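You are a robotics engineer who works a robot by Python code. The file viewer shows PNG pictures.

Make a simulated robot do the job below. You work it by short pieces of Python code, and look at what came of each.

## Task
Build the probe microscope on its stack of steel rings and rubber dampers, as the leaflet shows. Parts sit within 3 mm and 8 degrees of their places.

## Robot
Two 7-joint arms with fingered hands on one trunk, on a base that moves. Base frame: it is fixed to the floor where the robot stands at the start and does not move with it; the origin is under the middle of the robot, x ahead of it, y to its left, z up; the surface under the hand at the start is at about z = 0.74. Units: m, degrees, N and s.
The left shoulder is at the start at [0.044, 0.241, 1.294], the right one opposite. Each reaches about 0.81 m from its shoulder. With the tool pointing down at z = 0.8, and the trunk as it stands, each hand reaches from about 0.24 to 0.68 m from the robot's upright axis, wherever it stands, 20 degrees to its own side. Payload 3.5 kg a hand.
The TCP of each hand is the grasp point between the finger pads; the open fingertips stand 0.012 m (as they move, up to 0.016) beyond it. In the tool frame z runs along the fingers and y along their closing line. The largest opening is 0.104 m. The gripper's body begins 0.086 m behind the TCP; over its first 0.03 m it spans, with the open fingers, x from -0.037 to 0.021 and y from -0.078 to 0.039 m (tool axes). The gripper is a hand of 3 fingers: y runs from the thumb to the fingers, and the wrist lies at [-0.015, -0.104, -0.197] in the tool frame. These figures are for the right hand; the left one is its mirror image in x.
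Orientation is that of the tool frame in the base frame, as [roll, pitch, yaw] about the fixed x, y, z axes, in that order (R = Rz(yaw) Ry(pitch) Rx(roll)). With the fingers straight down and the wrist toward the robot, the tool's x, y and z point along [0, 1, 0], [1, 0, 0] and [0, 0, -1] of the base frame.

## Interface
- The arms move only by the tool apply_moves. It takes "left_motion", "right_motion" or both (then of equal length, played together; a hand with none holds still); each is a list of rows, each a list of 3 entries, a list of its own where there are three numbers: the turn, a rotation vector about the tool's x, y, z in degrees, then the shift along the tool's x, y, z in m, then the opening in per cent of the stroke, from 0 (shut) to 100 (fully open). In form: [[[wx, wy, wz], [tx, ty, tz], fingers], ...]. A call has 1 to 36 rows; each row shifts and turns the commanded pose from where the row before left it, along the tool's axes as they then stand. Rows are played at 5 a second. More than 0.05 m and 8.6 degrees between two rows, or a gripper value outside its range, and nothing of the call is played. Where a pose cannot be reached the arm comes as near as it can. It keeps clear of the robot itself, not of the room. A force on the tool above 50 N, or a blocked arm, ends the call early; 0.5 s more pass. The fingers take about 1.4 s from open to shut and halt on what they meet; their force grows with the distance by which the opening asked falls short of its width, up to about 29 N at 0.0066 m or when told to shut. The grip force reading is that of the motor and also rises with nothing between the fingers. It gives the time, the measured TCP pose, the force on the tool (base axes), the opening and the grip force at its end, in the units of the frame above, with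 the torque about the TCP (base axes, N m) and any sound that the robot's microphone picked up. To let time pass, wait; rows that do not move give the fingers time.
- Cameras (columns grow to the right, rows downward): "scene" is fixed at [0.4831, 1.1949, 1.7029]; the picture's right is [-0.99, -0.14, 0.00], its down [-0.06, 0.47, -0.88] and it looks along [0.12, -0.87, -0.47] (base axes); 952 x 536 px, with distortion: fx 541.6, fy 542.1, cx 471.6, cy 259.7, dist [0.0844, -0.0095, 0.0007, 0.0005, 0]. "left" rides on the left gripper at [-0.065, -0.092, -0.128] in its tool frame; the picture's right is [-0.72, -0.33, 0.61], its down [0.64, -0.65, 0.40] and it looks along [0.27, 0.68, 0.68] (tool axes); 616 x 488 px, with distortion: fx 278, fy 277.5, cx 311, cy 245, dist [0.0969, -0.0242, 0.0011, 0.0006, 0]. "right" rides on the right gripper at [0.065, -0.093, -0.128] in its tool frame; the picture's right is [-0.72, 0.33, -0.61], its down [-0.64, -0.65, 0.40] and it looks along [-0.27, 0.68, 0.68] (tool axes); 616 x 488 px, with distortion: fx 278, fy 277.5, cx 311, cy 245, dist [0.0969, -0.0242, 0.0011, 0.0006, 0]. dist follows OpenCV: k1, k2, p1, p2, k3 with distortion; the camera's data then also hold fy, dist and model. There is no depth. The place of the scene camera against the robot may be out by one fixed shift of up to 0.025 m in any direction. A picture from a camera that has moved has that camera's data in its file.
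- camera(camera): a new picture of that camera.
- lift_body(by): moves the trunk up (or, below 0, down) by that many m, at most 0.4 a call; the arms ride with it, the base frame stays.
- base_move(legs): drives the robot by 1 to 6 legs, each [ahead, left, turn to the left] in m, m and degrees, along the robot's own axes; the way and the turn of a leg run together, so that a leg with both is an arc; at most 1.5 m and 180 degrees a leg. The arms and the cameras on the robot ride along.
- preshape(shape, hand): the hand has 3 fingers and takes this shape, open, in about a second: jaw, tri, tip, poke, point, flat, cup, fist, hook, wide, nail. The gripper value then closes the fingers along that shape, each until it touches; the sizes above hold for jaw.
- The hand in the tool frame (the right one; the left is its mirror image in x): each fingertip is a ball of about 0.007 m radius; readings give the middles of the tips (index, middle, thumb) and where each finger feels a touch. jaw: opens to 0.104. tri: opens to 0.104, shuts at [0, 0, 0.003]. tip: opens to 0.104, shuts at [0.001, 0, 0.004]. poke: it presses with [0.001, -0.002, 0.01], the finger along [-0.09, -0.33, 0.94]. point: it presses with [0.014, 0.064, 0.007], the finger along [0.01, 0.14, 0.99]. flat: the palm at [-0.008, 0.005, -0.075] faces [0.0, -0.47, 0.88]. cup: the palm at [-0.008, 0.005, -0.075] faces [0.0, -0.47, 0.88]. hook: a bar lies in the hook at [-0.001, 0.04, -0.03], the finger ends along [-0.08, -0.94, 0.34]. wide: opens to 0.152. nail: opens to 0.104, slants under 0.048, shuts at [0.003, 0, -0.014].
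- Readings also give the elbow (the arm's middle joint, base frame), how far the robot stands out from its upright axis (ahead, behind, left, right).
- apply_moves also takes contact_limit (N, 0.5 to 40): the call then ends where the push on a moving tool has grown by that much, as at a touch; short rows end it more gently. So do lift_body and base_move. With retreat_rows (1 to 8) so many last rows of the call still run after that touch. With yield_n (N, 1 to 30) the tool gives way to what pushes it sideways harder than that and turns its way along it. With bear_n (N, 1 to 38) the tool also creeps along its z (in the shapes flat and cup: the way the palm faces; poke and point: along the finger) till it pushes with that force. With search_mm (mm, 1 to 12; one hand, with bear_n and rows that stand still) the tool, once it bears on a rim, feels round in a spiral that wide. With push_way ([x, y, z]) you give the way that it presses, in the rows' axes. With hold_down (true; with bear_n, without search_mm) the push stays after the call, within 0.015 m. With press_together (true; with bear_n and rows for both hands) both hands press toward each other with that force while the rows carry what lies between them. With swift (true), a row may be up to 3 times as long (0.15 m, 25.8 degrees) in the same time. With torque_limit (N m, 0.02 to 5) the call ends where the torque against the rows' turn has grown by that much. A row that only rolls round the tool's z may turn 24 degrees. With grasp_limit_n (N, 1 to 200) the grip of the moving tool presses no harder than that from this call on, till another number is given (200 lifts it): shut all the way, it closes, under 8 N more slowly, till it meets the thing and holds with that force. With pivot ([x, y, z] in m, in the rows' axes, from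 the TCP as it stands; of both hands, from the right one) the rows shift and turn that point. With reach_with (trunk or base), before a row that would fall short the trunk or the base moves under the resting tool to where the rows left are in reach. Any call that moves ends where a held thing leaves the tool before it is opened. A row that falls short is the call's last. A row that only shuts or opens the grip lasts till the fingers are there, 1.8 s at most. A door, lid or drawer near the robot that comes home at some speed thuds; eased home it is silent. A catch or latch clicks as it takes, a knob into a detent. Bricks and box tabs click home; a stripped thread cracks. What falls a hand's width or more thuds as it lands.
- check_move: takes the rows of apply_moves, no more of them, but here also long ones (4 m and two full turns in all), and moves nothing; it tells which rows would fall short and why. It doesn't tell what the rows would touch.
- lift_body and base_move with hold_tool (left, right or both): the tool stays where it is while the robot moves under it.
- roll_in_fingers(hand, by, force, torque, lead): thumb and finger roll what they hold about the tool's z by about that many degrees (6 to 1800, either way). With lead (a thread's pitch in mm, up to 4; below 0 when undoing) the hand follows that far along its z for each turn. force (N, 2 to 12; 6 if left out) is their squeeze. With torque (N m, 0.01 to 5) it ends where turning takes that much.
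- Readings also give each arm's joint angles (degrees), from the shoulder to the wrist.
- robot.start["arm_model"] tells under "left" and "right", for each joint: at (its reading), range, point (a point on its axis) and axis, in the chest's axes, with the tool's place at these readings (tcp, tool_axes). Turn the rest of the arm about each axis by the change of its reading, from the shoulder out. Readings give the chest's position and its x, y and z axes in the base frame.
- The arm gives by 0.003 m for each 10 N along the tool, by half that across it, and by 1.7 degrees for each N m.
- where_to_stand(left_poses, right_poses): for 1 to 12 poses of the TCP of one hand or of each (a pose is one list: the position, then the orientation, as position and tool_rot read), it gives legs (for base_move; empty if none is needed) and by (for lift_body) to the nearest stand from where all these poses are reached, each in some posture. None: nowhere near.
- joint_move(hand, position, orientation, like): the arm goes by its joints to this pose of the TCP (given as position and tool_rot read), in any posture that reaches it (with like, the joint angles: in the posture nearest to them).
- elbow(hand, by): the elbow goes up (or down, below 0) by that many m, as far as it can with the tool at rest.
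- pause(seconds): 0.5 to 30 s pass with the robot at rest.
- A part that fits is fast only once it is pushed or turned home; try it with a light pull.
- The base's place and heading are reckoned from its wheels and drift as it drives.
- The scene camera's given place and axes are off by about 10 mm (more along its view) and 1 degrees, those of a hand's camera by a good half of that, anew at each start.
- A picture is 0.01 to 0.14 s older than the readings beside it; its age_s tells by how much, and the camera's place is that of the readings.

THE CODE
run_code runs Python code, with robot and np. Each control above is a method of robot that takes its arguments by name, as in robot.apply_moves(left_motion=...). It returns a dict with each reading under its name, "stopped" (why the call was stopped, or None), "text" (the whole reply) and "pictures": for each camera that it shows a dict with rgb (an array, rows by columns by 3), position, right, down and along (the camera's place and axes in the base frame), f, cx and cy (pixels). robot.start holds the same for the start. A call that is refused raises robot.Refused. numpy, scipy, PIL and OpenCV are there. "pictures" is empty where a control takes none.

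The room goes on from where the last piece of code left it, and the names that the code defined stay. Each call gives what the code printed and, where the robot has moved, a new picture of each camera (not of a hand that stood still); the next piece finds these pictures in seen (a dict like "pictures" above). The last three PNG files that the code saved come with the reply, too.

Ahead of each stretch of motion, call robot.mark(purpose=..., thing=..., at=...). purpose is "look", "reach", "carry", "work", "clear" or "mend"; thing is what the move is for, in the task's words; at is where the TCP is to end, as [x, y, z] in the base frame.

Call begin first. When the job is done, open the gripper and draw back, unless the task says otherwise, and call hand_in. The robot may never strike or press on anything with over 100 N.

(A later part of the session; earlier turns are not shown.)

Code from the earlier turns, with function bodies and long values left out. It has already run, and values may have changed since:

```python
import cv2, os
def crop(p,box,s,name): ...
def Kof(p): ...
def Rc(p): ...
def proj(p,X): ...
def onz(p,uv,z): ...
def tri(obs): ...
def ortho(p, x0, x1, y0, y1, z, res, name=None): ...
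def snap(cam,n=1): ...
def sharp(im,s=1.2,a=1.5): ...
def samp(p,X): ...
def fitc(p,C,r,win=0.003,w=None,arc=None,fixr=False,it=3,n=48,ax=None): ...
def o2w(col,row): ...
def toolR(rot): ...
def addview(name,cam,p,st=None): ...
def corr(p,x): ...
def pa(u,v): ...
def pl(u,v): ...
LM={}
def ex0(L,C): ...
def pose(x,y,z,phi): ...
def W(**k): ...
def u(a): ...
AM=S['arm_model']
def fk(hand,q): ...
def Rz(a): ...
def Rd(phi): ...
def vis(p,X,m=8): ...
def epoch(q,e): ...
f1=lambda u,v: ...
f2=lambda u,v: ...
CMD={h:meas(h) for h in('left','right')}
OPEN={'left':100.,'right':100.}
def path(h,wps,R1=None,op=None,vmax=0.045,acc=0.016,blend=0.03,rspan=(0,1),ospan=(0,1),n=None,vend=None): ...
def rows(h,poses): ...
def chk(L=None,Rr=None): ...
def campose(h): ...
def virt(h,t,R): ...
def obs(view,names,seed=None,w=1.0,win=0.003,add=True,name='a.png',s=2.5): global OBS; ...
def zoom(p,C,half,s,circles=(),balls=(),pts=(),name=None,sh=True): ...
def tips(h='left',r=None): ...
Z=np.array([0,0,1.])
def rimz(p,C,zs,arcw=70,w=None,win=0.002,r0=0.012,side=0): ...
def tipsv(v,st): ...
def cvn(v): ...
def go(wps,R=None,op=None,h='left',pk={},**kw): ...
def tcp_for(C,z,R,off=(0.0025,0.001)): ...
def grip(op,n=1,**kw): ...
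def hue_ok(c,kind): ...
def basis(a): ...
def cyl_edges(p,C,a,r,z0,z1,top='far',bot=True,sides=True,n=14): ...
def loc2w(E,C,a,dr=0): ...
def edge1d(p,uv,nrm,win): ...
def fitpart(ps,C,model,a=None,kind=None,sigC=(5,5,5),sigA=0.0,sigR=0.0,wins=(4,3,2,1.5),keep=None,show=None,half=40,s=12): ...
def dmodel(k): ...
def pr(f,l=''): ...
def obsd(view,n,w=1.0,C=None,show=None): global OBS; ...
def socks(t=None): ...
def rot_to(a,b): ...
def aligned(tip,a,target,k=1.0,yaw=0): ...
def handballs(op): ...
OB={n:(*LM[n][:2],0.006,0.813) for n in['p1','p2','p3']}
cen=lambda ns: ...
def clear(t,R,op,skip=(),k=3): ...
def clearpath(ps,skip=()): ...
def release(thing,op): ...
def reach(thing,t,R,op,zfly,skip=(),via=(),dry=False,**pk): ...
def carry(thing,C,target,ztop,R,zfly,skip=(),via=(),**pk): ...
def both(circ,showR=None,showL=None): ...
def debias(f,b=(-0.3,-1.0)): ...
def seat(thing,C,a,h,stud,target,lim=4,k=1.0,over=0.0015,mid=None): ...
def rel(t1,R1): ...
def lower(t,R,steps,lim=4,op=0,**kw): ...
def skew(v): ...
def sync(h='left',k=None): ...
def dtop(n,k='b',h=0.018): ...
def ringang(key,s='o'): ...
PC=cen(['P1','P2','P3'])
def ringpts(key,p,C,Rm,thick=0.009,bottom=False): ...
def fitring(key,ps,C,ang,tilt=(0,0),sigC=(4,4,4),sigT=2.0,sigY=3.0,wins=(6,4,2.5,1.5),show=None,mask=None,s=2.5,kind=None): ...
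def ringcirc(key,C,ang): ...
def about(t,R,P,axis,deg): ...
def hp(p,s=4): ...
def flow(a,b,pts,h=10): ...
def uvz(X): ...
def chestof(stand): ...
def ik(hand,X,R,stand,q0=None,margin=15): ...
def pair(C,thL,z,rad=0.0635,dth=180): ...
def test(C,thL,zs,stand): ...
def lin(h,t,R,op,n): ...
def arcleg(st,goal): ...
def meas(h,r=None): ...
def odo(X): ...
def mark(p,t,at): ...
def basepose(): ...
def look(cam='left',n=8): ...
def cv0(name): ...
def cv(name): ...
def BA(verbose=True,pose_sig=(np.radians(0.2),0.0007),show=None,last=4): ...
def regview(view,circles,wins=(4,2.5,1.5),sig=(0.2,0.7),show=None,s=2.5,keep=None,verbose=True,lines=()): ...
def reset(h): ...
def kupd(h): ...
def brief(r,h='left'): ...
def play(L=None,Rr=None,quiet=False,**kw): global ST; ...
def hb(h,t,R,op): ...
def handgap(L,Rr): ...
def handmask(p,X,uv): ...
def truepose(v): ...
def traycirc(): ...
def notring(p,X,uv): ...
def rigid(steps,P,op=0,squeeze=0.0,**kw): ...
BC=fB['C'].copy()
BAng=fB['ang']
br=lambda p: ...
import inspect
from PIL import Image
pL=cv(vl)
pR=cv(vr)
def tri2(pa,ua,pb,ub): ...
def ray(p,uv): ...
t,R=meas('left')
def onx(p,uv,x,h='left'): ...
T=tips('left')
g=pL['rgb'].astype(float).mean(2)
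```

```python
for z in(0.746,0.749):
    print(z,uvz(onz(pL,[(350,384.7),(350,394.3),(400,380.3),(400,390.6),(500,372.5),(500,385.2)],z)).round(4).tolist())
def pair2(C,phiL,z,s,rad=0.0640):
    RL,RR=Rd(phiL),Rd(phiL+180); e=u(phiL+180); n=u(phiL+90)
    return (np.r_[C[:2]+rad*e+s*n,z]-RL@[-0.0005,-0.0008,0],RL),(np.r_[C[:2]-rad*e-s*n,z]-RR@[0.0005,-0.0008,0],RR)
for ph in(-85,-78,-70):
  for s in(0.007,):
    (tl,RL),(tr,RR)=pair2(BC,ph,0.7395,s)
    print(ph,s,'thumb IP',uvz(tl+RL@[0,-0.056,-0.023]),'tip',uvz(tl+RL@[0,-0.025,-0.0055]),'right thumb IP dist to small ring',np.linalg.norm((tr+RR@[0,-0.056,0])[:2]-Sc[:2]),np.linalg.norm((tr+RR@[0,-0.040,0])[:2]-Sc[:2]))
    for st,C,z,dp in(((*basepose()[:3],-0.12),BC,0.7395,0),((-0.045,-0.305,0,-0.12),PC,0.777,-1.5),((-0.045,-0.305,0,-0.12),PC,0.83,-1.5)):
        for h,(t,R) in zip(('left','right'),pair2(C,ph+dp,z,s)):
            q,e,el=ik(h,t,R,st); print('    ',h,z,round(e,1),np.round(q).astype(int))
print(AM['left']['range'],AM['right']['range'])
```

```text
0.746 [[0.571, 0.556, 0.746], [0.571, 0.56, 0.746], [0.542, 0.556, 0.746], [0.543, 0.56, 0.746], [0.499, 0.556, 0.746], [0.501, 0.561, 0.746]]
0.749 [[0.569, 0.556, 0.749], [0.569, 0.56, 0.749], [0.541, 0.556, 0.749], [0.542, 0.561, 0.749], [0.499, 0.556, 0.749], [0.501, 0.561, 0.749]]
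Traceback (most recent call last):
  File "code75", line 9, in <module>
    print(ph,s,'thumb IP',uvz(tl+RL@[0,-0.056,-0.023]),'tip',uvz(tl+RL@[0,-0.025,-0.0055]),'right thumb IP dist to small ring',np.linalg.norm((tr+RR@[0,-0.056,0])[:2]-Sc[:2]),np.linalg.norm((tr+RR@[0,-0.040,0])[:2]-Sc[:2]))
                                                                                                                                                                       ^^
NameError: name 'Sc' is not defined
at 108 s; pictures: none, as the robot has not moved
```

```python
print({k:np.round(v,4).tolist() for k,v in LM.items()}); print(OB); print(basepose())
Sc=np.array([0.6713,0.0758,0.754])
for ph in(-85,-78,-70):
  for s in(0.007,):
    (tl,RL),(tr,RR)=pair2(BC,ph,0.7395,s)
    print(ph,s,'thumb IP',uvz(tl+RL@[0,-0.056,-0.023]),'tip',uvz(tl+RL@[0,-0.025,-0.0055]),'right thumb IP dist to small ring',np.linalg.norm((tr+RR@[0,-0.056,0])[:2]-Sc[:2]),np.linalg.norm((tr+RR@[0,-0.040,0])[:2]-Sc[:2]))
    for st,C,z,dp in(((*basepose()[:3],-0.12),BC,0.7395,0),((-0.045,-0.305,0,-0.12),PC,0.777,-1.5),((-0.045,-0.305,0,-0.12),PC,0.83,-1.5)):
        for h,(t,R) in zip(('left','right'),pair2(C,ph+dp,z,s)):
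            q,e,el=ik(h,t,R,st); print('    ',h,z,round(e,1),np.round(q).astype(int))
print(AM['left']['range'],AM['right']['range'])
```

```text
{'Bi1': [0.7527, 0.2986, 0.7539], 'Bi2': [0.7238, 0.2046, 0.754], 'Bi3': [0.6564, 0.2771, 0.7539], 'Bo2': [0.6948, 0.33, 0.7539], 'Bo3': [0.6581, 0.211, 0.7539], 'O1': [0.5796, 0.2525, 0.7542], 'Oc': [0.5652, 0.2897, 0.7743], 'Si1': [0.7106, 0.0634, 0.7539], 'Si2': [0.6621, 0.1156, 0.754], 'Si3': [0.6413, 0.0478, 0.754], 'So1': [0.713, 0.1145, 0.754], 'So2': [0.6841, 0.02, 0.7539], 'So3': [0.6168, 0.0925, 0.7539], 'Yi1': [0.5678, 0.1356, 0.7538], 'Yi2': [0.5133, 0.1784, 0.7538], 'Yi3': [0.5036, 0.1096, 0.7538], 'Yo1': [0.5538, 0.1736, 0.7538], 'Yo2': [0.5438, 0.103, 0.7538], 'Yo3': [0.4873, 0.1471, 0.7538], 'b1': [0.5143, 0.0022, 0.7796], 'b2': [0.489, -0.0529, 0.7796], 'g1': [0.4597, 0.0147, 0.7774], 'g2': [0.4357, -0.0364, 0.7774], 'g3': [0.419, 0.0733, 0.7774], 'k': [0.5463, -0.07, 0.7949], 'p1': [0.6076, -0.0348, 0.8121], 'p2': [0.5947, -0.0894, 0.8121], 'p3': [0.5615, -0.0205, 0.8121], 'r1': [0.4001, 0.0249, 0.7752], 'r2': [0.4306, 0.1243, 0.7752], 'r3': [0.4454, 0.1735, 0.7752], 'P1': [0.525, -0.2864, 0.7646], 'P2': [0.4854, -0.4048, 0.7646], 'P3': [0.6078, -0.3802, 0.7645], 'b1c': [0.5143, 0.0023, 0.7715], 'b2c': [0.4889, -0.0528, 0.7715], 'g1c': [0.4597, 0.015, 0.7691], 'g2c': [0.4355, -0.0362, 0.7691], 'b3': [0.4772, 0.2546, 0.7795], 'O3': [0.5254, 0.2961, 0.7542], 'Bo1': [0.7797, 0.2386, 0.754], 'b3c': [0.4754, 0.2575, 0.7715], 'g3c': [0.4191, 0.0737, 0.7691], 'r1c': [0.4001, 0.025, 0.7675], 'r2c': [0.4306, 0.125, 0.7675], 'r3c': [0.4456, 0.1748, 0.7675], 'Bc': [0.7114, 0.2602, 0.754], 'Sc': [0.6713, 0.0758, 0.7539], 'Yc': [0.5281, 0.1412, 0.7537], 'O2': [0.5904, 0.3212, 0.7542], 'Co0': [0.7781, 0.2336, 0.7541], 'Ci0':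 [0.7499, 0.293, 0.7541], 'Co1': [0.6916, 0.3237, 0.7541], 'Ci1': [0.654, 0.2697, 0.7541], 'Co2': [0.6567, 0.2038, 0.7541], 'Ci2': [0.7223, 0.1982, 0.7541], 'Cc': [0.7088, 0.2537, 0.7541], 'v': [0.5886, 0.3886, 0.7577], 'w': [0.4903, 0.314, 0.7814]}
{'p1': (np.float64(0.6079270100557939), np.float64(-0.03577850172103703), 0.006, 0.813), 'p2': (np.float64(0.5949665649119773), np.float64(-0.09020065103399885), 0.006, 0.813), 'p3': (np.float64(0.5620744724835639), np.float64(-0.021377599614468206), 0.006, 0.813), 'k': (np.float64(0.5467820717614255), np.float64(-0.07072206816854232), 0.012, 0.796), 'g1': (np.float64(0.46042450080333297), np.float64(0.014136089317999699), 0.0108, 0.779), 'g2': (np.float64(0.4362586494432405), np.float64(-0.03666515860219214), 0.0108, 0.779), 'g3': (np.float64(0.42035325552913655), np.float64(0.07267891536040315), 0.0108, 0.779), 'r1': (np.float64(0.40141696821126444), np.float64(0.02435312017680485), 0.009000000000000001, 0.779), 'r2': (np.float64(0.43210243882040783), np.float64(0.12357401988754059), 0.009000000000000001, 0.779), 'r3': (np.float64(0.44702306885548765), np.float64(0.1726076441465446), 0.009000000000000001, 0.779), 'B': (np.float64(0.7090959052165818), np.float64(0.2544270027520109), 0.085, 0.755), 'S': (np.float64(0.6714810098982854), np.float64(0.07399703048036076), 0.069, 0.755), 'Y': (np.float64(0.5292805723321035), np.float64(0.13991738950834692), 0.053, 0.755), 'Yh': (np.float64(0.5292805723321035), np.float64(0.13991738950834692), 0.019, 0.768), 'O': (np.float64(0.5664466887928572), np.float64(0.2877814716198984), 0.051, 0.755), 'Oh': (np.float64(0.5664466887928572), np.float64(0.2877814716198984), 0.019, 0.776), 'w': (np.float64(0.49243382137703373), np.float64(0.3181416220632267), 0.013, 0.79), 'v': (np.float64(0.5903097473049215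), np.float64(0.3871081256495903), 0.009, 0.761), 'd3': (np.float64(0.6072624768397374), np.float64(-0.3802187784415702), 0.012, 0.79), 'd2': (np.float64(0.48516491120417277), np.float64(-0.40452162981616246), 0.012, 0.79), 'd1': (np.float64(0.5251491034892698), np.float64(-0.2876645901664832), 0.012, 0.79)}
(np.float64(0.13937185691187481), np.float64(0.2985032159658477), np.float64(0.5598017652340772))
-85 0.007 thumb IP [[0.566 0.561 0.763]] tip [[0.578 0.532 0.745]] right thumb IP dist to small ring 0.07080997226231114 0.08385693170339538
     left 0.7395 0.0 [ 62   0 -47  36  72 -64 -71]
     right 0.7395 0.0 [ 59   7 -30  38  65 -79 -88]
     left 0.777 0.0 [ 67  -2 -43  32  70 -69 -72]
     right 0.777 0.0 [ 63   8 -34  39  68 -81 -84]
     left 0.83 0.0 [ 70   4 -52  45  77 -71 -61]
     right 0.83 0.0 [ 65  13 -38  50  73 -85 -75]
-78 0.007 thumb IP [[0.553 0.555 0.763]] tip [[0.567 0.528 0.745]] right thumb IP dist to small ring 0.08083943988099461 0.09117235094745658
     left 0.7395 0.0 [ 56   4 -46  50  65 -63 -57]
     right 0.7395 2.0 [  72    2  -54   12   90  -76 -105]
     left 0.777 0.0 [ 60   2 -43  47  64 -67 -58]
     right 0.777 1.6 [  76    2  -54   12   89  -79 -102]
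     left 0.83 0.0 [ 66   8 -53  57  73 -68 -48]
     right 0.83 0.0 [ 70   8 -36  36  72 -89 -87]
-70 0.007 thumb IP [[0.538 0.547 0.763]] tip [[0.557 0.522 0.745]] right thumb IP dist to small ring 0.09494321726025082 0.10207617389378028
     left 0.7395 0.0 [ 52   8 -48  60  60 -59 -43]
     right 0.7395 15.9 [  73    1  -58   11   92  -77 -111]
     left 0.777 0.0 [ 58   7 -49  59  62 -63 -42]
     right 0.777 15.9 [  77    2  -61   11   94  -80 -108]
     left 0.83 0.0 [ 63  12 -54  66  67 -66 -34]
     right 0.83 5.7 [  82    2  -61   11   95  -86 -105]
[[-66.0, 170.0], [-23.0, 147.0], [-147.0, 147.0], [2.0, 144.0], [-164.0, 164.0], [-115.0, 115.0], [-172.0, 172.0]] [[-66.0, 170.0], [-23.0, 147.0], [-147.0, 147.0], [2.0, 144.0], [-164.0, 164.0], [-115.0, 115.0], [-172.0, 172.0]]
at 108 s; pictures: none, as the robot has not moved
```

```python
PHL=-83; SS=0.006
(tl,RL),(tr,RR)=pair2(BC,PHL,0.7395,SS)
mark('reach','big steel ring',tr)
ST=robot.preshape(shape='nail',hand='right'); OPEN['right']=100
print(ST['right_fingertips'],ST['right_opening'])
(tl,RL),(tr,RR)=pair2(BC,PHL,0.753,SS)
L=path('left',[tl],RL,46,n=6); Rr=path('right',[tr],RR,46,n=6,ospan=(0,0.6))
# close the right fingers before the left knuckles come near
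L=path('left',[CMD['left'][0]+[0.002,0,-0.012],tl],RL,46,n=7); Rr=path('right',[CMD['right'][0]+[0,0,-0.008],tr],RR,46,n=7,ospan=(0,0.45))
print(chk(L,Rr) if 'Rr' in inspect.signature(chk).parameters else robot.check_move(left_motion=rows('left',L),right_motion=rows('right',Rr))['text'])
r=play(L,Rr,contact_limit=6)
print(ST['left_fingertips'],ST['right_fingertips'])
vl=look('left'); vr=look('right'); pL=cv(vl); pR=cv(vr)
fl=fitring('B',[pL],BC,BAng,sigT=0.1,sigC=(3,3,0.3),mask=handmask,show='a.png')
fr=fitring('B',[pR],BC,BAng,sigT=0.1,sigC=(3,3,0.3),mask=handmask,show='b.png')
for h,f in(('left',fl),('right',fr)):
    T=tips(h); print(h,np.linalg.norm(T[:,:2]-f['C'][:2],axis=1),T[:,2])
```

```text
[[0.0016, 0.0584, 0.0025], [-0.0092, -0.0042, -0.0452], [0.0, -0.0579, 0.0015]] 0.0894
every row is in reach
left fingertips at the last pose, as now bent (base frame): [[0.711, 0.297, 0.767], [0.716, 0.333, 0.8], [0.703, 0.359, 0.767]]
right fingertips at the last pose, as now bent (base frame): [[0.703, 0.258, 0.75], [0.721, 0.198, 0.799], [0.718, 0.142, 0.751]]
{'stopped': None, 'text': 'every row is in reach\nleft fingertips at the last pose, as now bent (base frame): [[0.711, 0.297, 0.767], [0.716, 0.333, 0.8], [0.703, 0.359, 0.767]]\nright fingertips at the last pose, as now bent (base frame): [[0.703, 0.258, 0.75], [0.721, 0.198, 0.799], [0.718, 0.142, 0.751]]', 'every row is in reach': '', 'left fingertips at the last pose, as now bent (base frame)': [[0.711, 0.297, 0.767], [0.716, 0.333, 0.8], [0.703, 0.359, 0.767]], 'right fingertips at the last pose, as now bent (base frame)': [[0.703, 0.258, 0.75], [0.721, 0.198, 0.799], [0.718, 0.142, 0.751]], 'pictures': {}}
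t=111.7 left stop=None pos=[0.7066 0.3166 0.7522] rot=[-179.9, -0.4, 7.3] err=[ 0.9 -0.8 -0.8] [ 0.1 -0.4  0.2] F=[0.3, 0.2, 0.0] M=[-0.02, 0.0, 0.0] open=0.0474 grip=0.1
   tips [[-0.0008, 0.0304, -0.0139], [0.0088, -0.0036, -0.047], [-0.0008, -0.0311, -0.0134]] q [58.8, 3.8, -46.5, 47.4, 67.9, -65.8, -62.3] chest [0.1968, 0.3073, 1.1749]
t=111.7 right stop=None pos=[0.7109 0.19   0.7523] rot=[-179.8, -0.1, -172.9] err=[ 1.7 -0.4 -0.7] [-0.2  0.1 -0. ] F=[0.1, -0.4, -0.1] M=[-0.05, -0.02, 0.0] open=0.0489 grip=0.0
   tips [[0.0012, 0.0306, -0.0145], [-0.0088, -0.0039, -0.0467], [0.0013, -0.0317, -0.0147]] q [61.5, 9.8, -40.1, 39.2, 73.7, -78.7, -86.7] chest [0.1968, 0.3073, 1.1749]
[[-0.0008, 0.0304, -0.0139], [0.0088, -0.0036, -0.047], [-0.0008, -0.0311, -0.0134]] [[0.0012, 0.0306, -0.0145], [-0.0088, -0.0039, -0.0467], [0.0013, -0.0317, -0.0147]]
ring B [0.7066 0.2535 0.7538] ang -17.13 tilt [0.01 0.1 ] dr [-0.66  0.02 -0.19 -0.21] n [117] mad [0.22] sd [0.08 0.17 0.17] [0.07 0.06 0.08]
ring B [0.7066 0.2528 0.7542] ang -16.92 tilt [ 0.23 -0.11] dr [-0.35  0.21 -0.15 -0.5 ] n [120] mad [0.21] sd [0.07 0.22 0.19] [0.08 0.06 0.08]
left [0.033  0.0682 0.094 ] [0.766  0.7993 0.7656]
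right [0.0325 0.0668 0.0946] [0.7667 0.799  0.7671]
at 112 s; pictures: scene, right, left, a.png, b.png
```

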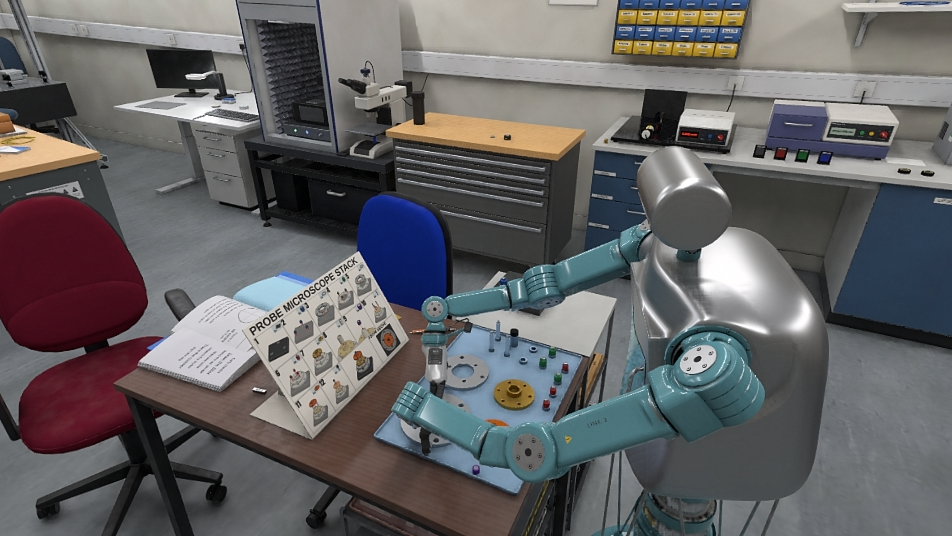

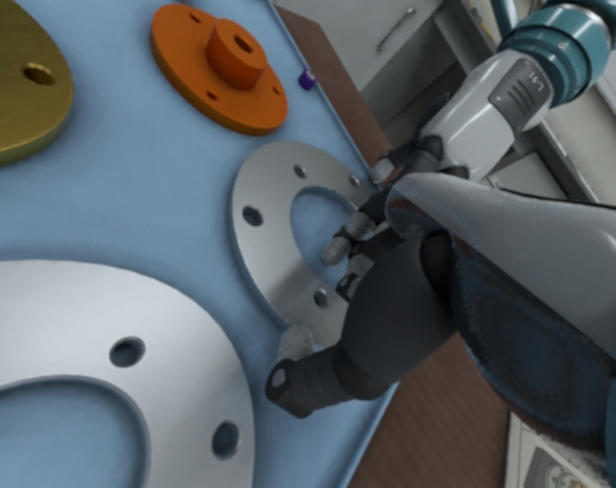

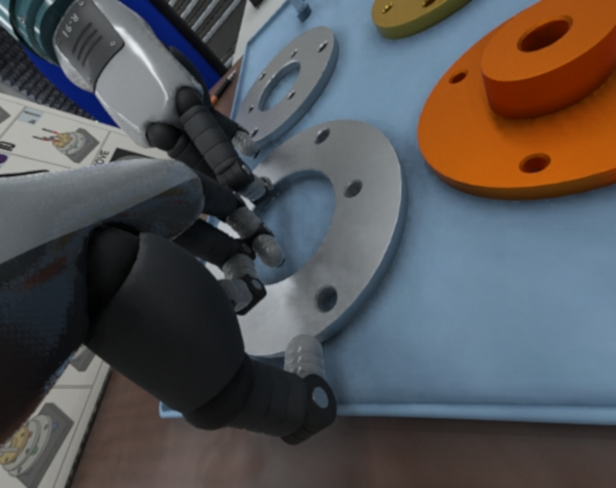

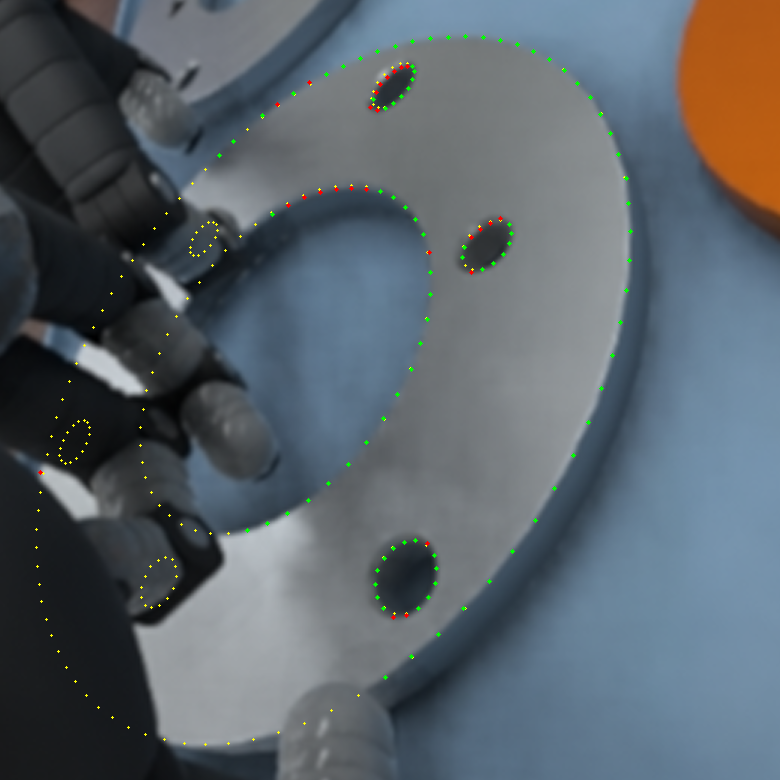

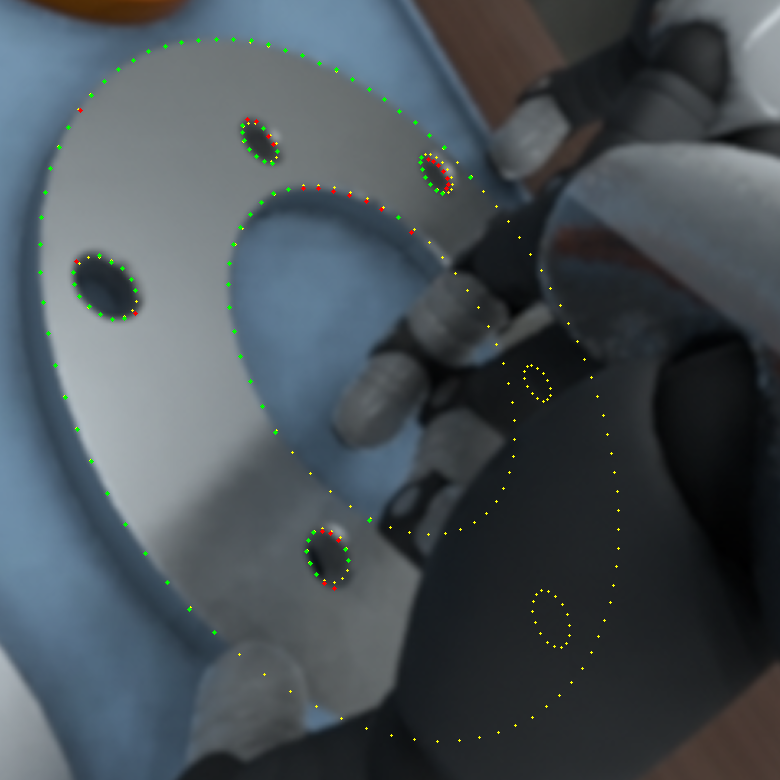

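```python
def sy2():
    pass
mark('reach','big steel ring',[tl[0],tl[1],0.739])
e=u(PHL+180)
tl0,RL=CMD['left']; tr0,RR=CMD['right']
L=[(tl0+e*0.0012-Z*d,RL,46) for d in(0.003,0.007,0.010,0.012,0.014,0.0155,0.017)]
Rr=[(tr0-e*0.0004-Z*d,RR,46) for d in(0.003,0.007,0.010,0.012,0.014,0.0155,0.017)]
r=play(L,Rr,contact_limit=3)
print(r['text'])
for h in('left','right'):
    T=tips(h); print(h,np.linalg.norm(T[:,:2]-BC[:2],axis=1),T[:,2])
```

```text
Traceback (most recent call last):
  File "code78", line 6, in <module>
    L=[(tl0+e*0.0012-Z*d,RL,46) for d in(0.003,0.007,0.010,0.012,0.014,0.0155,0.017)]
        ~~~^~~~~~~~~
ValueError: operands could not be broadcast together with shapes (3,) (2,)
at 112 s; pictures: none, as the robot has not moved
```

```python
def u3(a): return np.r_[u(a),0.]
e=u3(PHL+180)
L=[(tl0+e*0.0012-Z*d,RL,46) for d in(0.003,0.007,0.010,0.012,0.014,0.0155,0.017)]
Rr=[(tr0-e*0.0004-Z*d,RR,46) for d in(0.003,0.007,0.010,0.012,0.014,0.0155,0.017)]
r=play(L,Rr,contact_limit=3)
print(r['text'])
for h in('left','right'):
    T=tips(h); print(h,np.linalg.norm(T[:,:2]-BC[:2],axis=1),T[:,2])
```

```text
t=113.6 left stop=stopped in row 7 (left hand): the force on the tool changed by as much as was asked; the commanded pose now lies on the row's line, as far along as the tool got pos=[0.7062 0.3188 0.7392] rot=[-179.8, -0.4, 7.2] err=[0.4 0.5 3.4] [ 0.2 -0.3  0. ] F=[0.0, -0.3, 0.5] M=[0.03, 0.0, 0.01] open=0.0479 grip=0.1
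   tips [[-0.0008, 0.0304, -0.0139], [0.0088, -0.0036, -0.047], [-0.0008, -0.0311, -0.0134]] q [58.6, 2.8, -46.2, 44.2, 68.1, -64.5, -64.8] chest [0.1966, 0.3074, 1.1749]
   > left_touch: [-, -, [0.0023, -0.0485, -0.0126]]
t=113.6 right stop=stopped in row 7 (left hand): the force on the tool changed by as much as was asked; the commanded pose now lies on the row's line, as far along as the tool got pos=[0.7092 0.1885 0.7385] rot=[-179.8, -0.1, -173.0] err=[-0.7 -1.3  2.8] [-0.1  0.1 -0.1] F=[0.0, 0.4, 0.0] M=[-0.03, -0.04, 0.01] open=0.0484 grip=0.0
   tips [[0.0012, 0.0306, -0.0145], [-0.0088, -0.0039, -0.0467], [0.0008, -0.0306, -0.0139]] q [61.8, 8.3, -40.0, 34.8, 73.6, -77.2, -89.7] chest [0.1966, 0.3074, 1.1749]
time_s: 113.6
left_position: [0.7078, 0.3292, 0.7392]
left_tool_rot: [-179.8, -0.4, 7.2]
left_force: [0.0, -0.3, 0.5]
left_moment: [0.03, 0.0, 0.01]
left_opening: 0.0479
left_finger_force: 0.1
left_shape: nail
left_fingertips: [[-0.0008, 0.0304, -0.0139], [0.0088, -0.0036, -0.047], [-0.0008, -0.0311, -0.0134]]
left_touch: [-, -, [0.0023, -0.0485, -0.0126]]
left_joint angles: [58.6, 2.8, -46.2, 44.2, 68.1, -64.5, -64.8]
left_elbow: [0.4586, 0.5456, 0.9929]
right_position: [0.7111, 0.1989, 0.7385]
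right_tool_rot: [-179.8, -0.1, -173.0]
right_force: [0.0, 0.4, 0.0]
right_moment: [-0.03, -0.04, 0.01]
right_opening: 0.0484
right_finger_force: 0.0
right_shape: nail
right_fingertips: [[0.0012, 0.0306, -0.0145], [-0.0088, -0.0039, -0.0467], [0.0008, -0.0306, -0.0139]]
right_joint angles: [61.8, 8.3, -40.0, 34.8, 73.6, -77.2, -89.7]
right_elbow: [0.4727, 0.0461, 1.0077]
left joints allow a turn about the tool's z of: [10.0, -130.0]
right joints allow a turn about the tool's z of: [180.0, 0.0]
trunk travel left (down, up): [-0.269, 0.485]
robot x, y, heading: [0.1409, 0.3075, 0.7]
stands out: [0.635, 0.24, 0.311, 0.338]
chest position: [0.1966, 0.3074, 1.1749]
chest axes: [[0.9881, 0.0118, -0.1537], [-0.0119, 0.9999, 0.0], [0.1537, 0.0018, 0.9881]]
stopped in row 7 (left hand): the force on the tool changed by as much as was asked; the commanded pose now lies on the row's line, as far along as the tool got
left [0.0347 0.0698 0.0958] [0.753  0.7863 0.7527]
right [0.0351 0.069  0.0959] [0.7529 0.7852 0.7525]
at 114 s; pictures: scene, right, left
```

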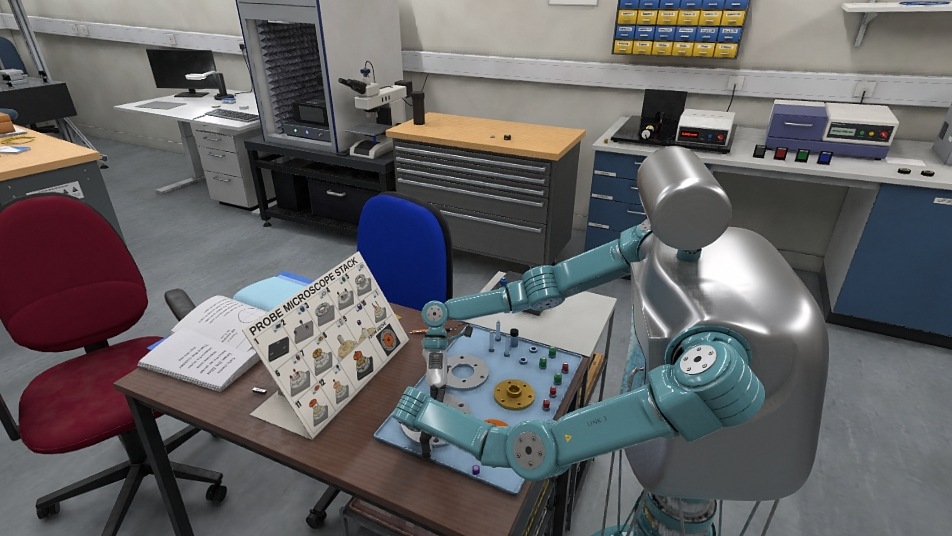

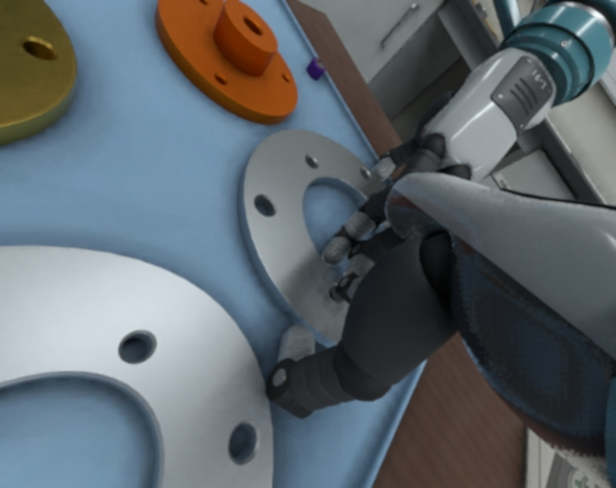

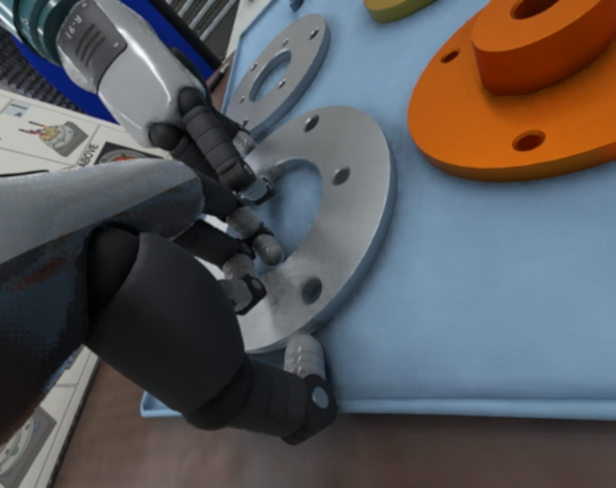

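```python
for h in('left','right'):
    t,R=CMD[h]; CMD[h]=(np.r_[t[:2],meas(h)[0][2]],R)
tl0,RL=CMD['left']; tr0,RR=CMD['right']
L=[(tl0-e*0.001,RL,43)]*5; Rr=[(tr0+e*0.0007,RR,43)]*5
r=play(L,Rr,bear_n=4)
print(r['text'])
for h in('left','right'):
    T=tips(h); print(h,np.linalg.norm(T[:,:2]-BC[:2],axis=1),T[:,2])
```

```text
t=115.1 left stop=None pos=[0.706  0.3187 0.7393] rot=[-179.8, -0.4, 7.2] err=[-0.3  0.9  0.1] [ 0.2 -0.2  0. ] F=[0.9, -3.2, 3.0] M=[0.15, 0.0, -0.03] open=0.0449 grip=0.0
   tips [[-0.0009, 0.0301, -0.014], [0.0088, -0.0036, -0.047], [-0.0006, -0.0297, -0.0151]] q [58.7, 2.4, -46.3, 43.5, 68.0, -64.3, -65.1] chest [0.196, 0.3073, 1.175]
   > left_mean force: [0.03, -1.07, 2.86]
   > left_touch: [[-0.0056, 0.0256, -0.0064], -, [0.0019, -0.0504, -0.0126]]
t=115.1 right stop=None pos=[0.709  0.1911 0.7381] rot=[180.0, 0.2, -173.0] err=[-0.1  1.9 -0.4] [ 0.1 -0.2 -0.1] F=[-0.6, 0.6, 4.8] M=[-0.02, -0.01, 0.02] open=0.0452 grip=0.0
   tips [[0.0016, 0.0295, -0.0145], [-0.0088, -0.0039, -0.0467], [0.0006, -0.0303, -0.0147]] q [62.0, 7.9, -39.9, 33.9, 73.7, -76.9, -90.3] chest [0.196, 0.3073, 1.175]
   > right_mean force: [-0.44, -0.12, 4.33]
   > right_touch: [[0.0054, 0.0255, -0.0057], -, [-0.0023, -0.025, -0.0065]]
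time_s: 115.1
left_position: [0.7076, 0.3291, 0.7393]
left_tool_rot: [-179.8, -0.4, 7.2]
left_force: [0.9, -3.2, 3.0]
left_mean force: [0.03, -1.07, 2.86]
left_moment: [0.15, 0.0, -0.03]
left_opening: 0.0449
left_finger_force: 0.0
left_shape: nail
left_fingertips: [[-0.0009, 0.0301, -0.014], [0.0088, -0.0036, -0.047], [-0.0006, -0.0297, -0.0151]]
left_touch: [[-0.0056, 0.0256, -0.0064], -, [0.0019, -0.0504, -0.0126]]
left_joint angles: [58.7, 2.4, -46.3, 43.5, 68.0, -64.3, -65.1]
left_elbow: [0.4567, 0.5449, 0.9932]
right_position: [0.7109, 0.2015, 0.7381]
right_tool_rot: [180.0, 0.2, -173.0]
right_force: [-0.6, 0.6, 4.8]
right_mean force: [-0.44, -0.12, 4.33]
right_moment: [-0.02, -0.01, 0.02]
right_opening: 0.0452
right_finger_force: 0.0
right_shape: nail
right_fingertips: [[0.0016, 0.0295, -0.0145], [-0.0088, -0.0039, -0.0467], [0.0006, -0.0303, -0.0147]]
right_touch: [[0.0054, 0.0255, -0.0057], -, [-0.0023, -0.025, -0.0065]]
right_joint angles: [62.0, 7.9, -39.9, 33.9, 73.7, -76.9, -90.3]
right_elbow: [0.4731, 0.0484, 1.0079]
left joints allow a turn about the tool's z of: [10.0, -140.0]
right joints allow a turn about the tool's z of: [180.0, 0.0]
trunk travel left (down, up): [-0.269, 0.485]
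robot x, y, heading: [0.141, 0.3075, 0.7]
stands out: [0.635, 0.24, 0.309, 0.335]
chest position: [0.196, 0.3073, 1.175]
chest axes: [[0.9881, 0.0118, -0.1531], [-0.0119, 0.9999, 0.0001], [0.1531, 0.0017, 0.9882]]
left [0.0349 0.0697 0.0944] [0.7532 0.7864 0.7545]
right [0.0338 0.0665 0.093 ] [0.7526 0.7848 0.7528]
at 115 s; pictures: scene, right
```

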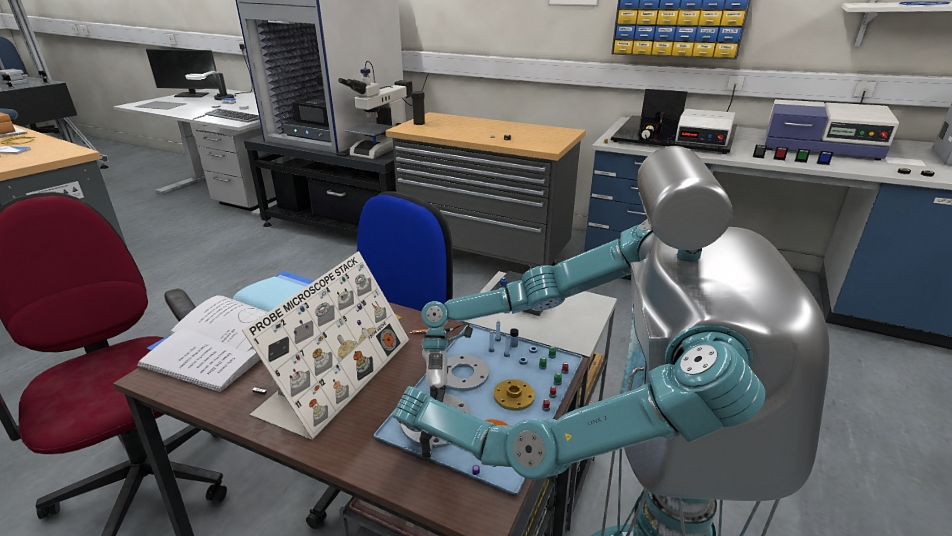

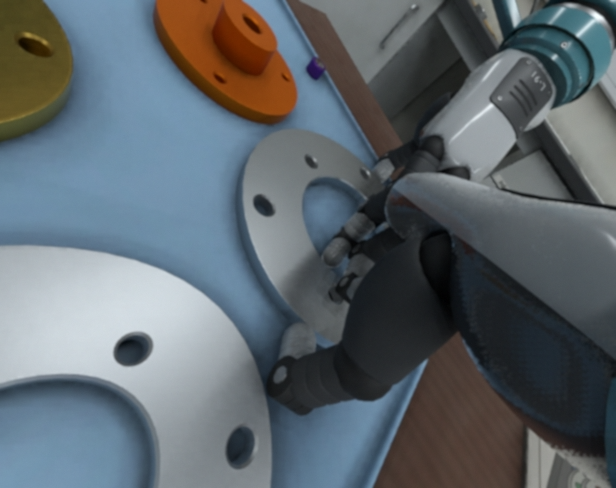

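```python
tl0,RL=CMD['left']; tr0,RR=CMD['right']
r=play([(tl0,RL,0)]*4,[(tr0,RR,0)]*4,bear_n=5,grasp_limit_n=6)
def rep():
    for h in('left','right'):
        T=tips(h); print(h,'R',np.linalg.norm(T[[0,2],:2]-BC[:2],axis=1),'z',T[[0,2],2])
rep()
vl=look('left'); vr=look('right'); pL=cv(vl); pR=cv(vr)
ims=[zoom(p,tips(h)[i],40,6) for p,h,i in((pL,'left',0),(pL,'left',2),(pL,'right',2),(pR,'right',0),(pR,'right',2),(pR,'left',2))]
Image.fromarray(np.vstack([np.hstack(ims[:3]),np.hstack(ims[3:])])).save('a.png')
```

```text
t=116.4 left stop=None pos=[0.7058 0.3186 0.7394] rot=[-179.8, -0.4, 7.2] err=[-0.2 -0.   0.1] [ 0.1 -0.2  0. ] F=[-0.2, -0.9, 2.7] M=[0.08, -0.01, -0.08] open=0.0351 grip=5.3
   tips [[-0.0015, 0.0244, -0.014], [0.0093, -0.0042, -0.0522], [-0.0011, -0.0275, -0.0144]] q [58.7, 2.5, -46.3, 43.6, 68.0, -64.3, -65.1] chest [0.1969, 0.3079, 1.1749]
   > left_mean force: [-0.68, -0.75, 4.89]
   > left_touch: [[0.0023, 0.0198, -0.009], -, [-0.0008, -0.0267, -0.0137]]
t=116.4 right stop=None pos=[0.7102 0.1901 0.7382] rot=[180.0, 0.2, -173.1] err=[ 1.2 -0.9  0.1] [ 0.1 -0.2 -0.2] F=[0.0, -1.4, 4.5] M=[-0.03, -0.02, 0.02] open=0.0356 grip=5.9
   tips [[0.0024, 0.0234, -0.0144], [-0.009, -0.0045, -0.0501], [0.0018, -0.0268, -0.0147]] q [62.1, 7.8, -39.9, 33.3, 73.6, -76.9, -90.6] chest [0.1969, 0.3079, 1.1749]
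   > right_mean force: [0.13, -0.8, 4.42]
   > right_touch: [[0.0017, 0.0195, -0.0117], -, [-0.0013, -0.022, -0.011]]
left R [0.0403 0.092 ] z [0.7533 0.7539]
right R [0.0408 0.0907] z [0.7526 0.7529]
at 116 s; pictures: scene, right, left, a.png
```

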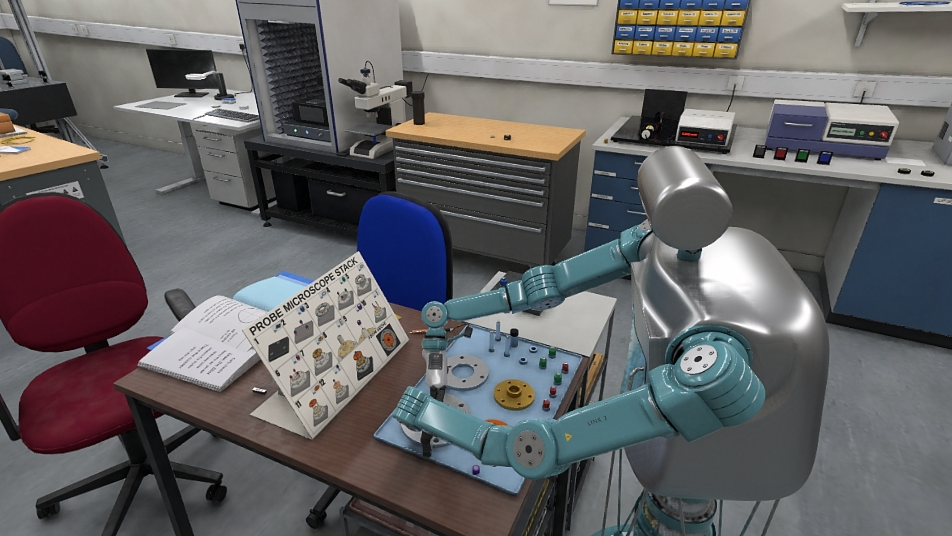

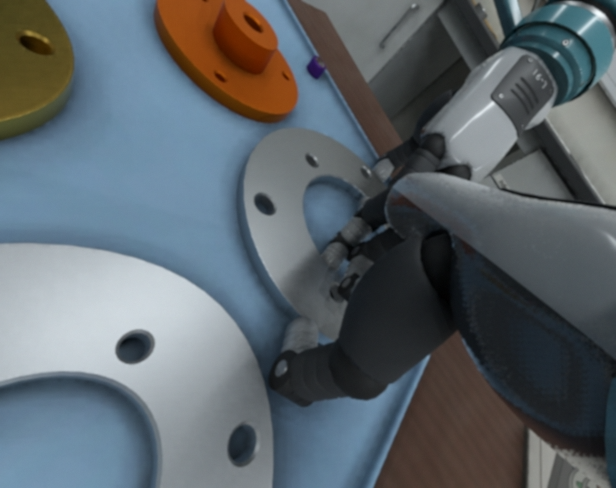

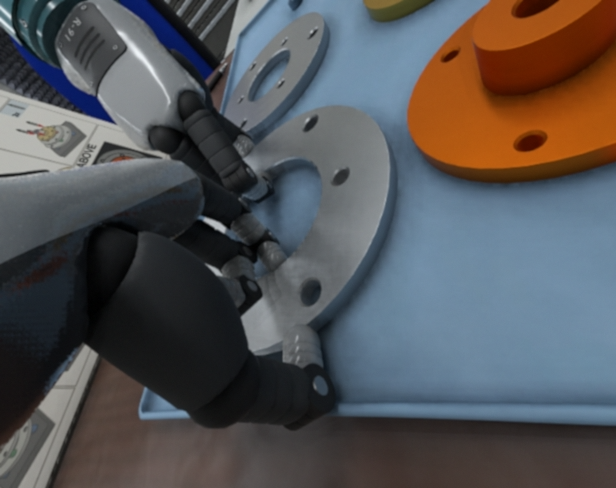

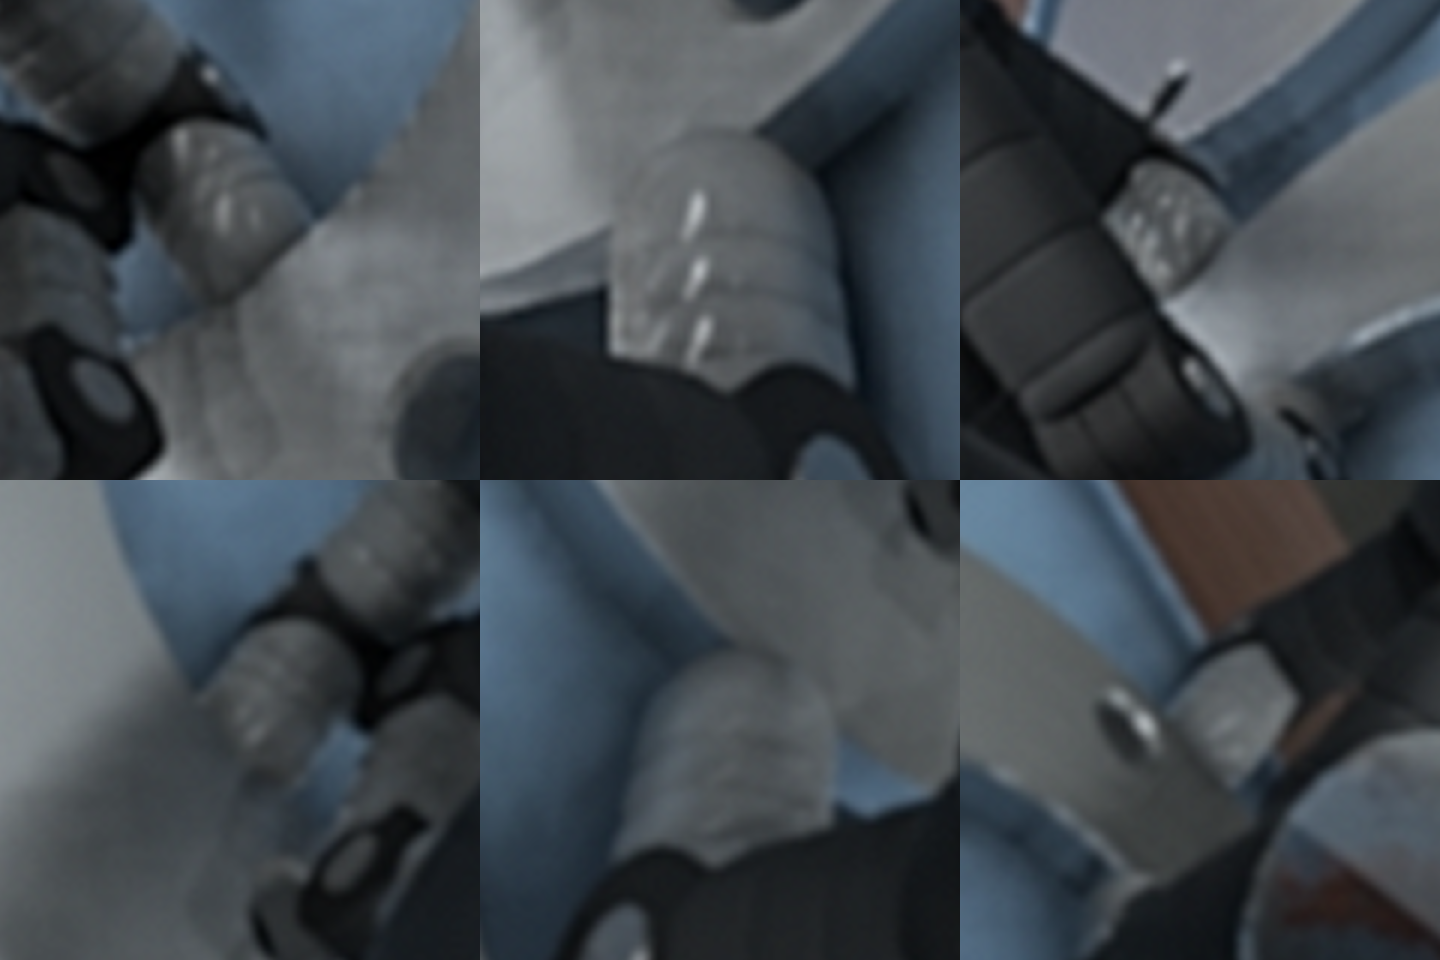

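```python
r=play([(tl0,RL,0)]*4,[(tr0,RR,0)]*4,bear_n=5,grasp_limit_n=18)
rep()
vl=look('left'); vr=look('right'); pL=cv(vl); pR=cv(vr)
def tipview(name='a.png'):
    ims=[zoom(p,tips(h)[i],40,6) for p,h,i in((pL,'left',0),(pL,'left',2),(pL,'right',2),(pR,'right',0),(pR,'right',2),(pR,'left',2))]
    Image.fromarray(np.vstack([np.hstack(ims[:3]),np.hstack(ims[3:])])).save(name)
tipview()
fl=fitring('B',[pL],BC,BAng,sigT=1,sigC=(3,3,2),mask=handmask)
fr=fitring('B',[pR],BC,BAng,sigT=1,sigC=(3,3,2),mask=handmask)
```

```text
t=117.4 left stop=None pos=[0.7056 0.3187 0.7394] rot=[-179.7, -0.3, 7.1] err=[-0.4  0.1  0.1] [ 0.2 -0.1 -0.1] F=[-2.9, -0.4, 5.0] M=[0.17, -0.02, -0.09] open=0.0346 grip=18.2
   tips [[-0.0015, 0.0244, -0.014], [0.0085, -0.0032, -0.0582], [-0.0007, -0.026, -0.0159]] q [58.7, 2.4, -46.2, 43.5, 68.1, -64.4, -65.3] chest [0.197, 0.3079, 1.1749]
   > left_mean force: [-3.48, -0.05, 5.68]
   > left_touch: [[0.0034, 0.0196, -0.0084], -, [0.001, -0.0242, -0.0116]]
t=117.4 right stop=None pos=[0.7102 0.1903 0.7384] rot=[-180.0, 0.0, -173.0] err=[ 1.2 -0.7  0.3] [ 0.1  0.  -0.1] F=[1.7, -2.2, 5.7] M=[-0.07, -0.04, 0.0] open=0.0343 grip=17.8
   tips [[0.0015, 0.0229, -0.0141], [-0.0087, -0.0031, -0.0585], [0.0016, -0.0261, -0.0158]] q [62.2, 7.7, -39.9, 33.3, 73.6, -76.9, -90.4] chest [0.197, 0.3079, 1.1749]
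   > right_mean force: [3.02, -2.47, 5.11]
   > right_touch: [[-0.0019, 0.019, -0.0087], -, [-0.0019, -0.0208, -0.0072]]
left R [0.0404 0.0907] z [0.7533 0.7554]
right R [0.041  0.0898] z [0.7525 0.7542]
ring B [0.7045 0.2534 0.7537] ang -17.48 tilt [0.05 0.35] dr [-0.47 -0.   -0.23 -0.49] n [113] mad [0.26] sd [0.1  0.25 0.24] [0.11 0.07 0.09]
ring B [0.7064 0.2517 0.754 ] ang -16.91 tilt [ 0.52 -0.03] dr [-0.49  0.01 -0.37 -0.62] n [114] mad [0.15] sd [0.08 0.31 0.26] [0.09 0.07 0.09]
at 117 s; pictures: scene, a.png
```

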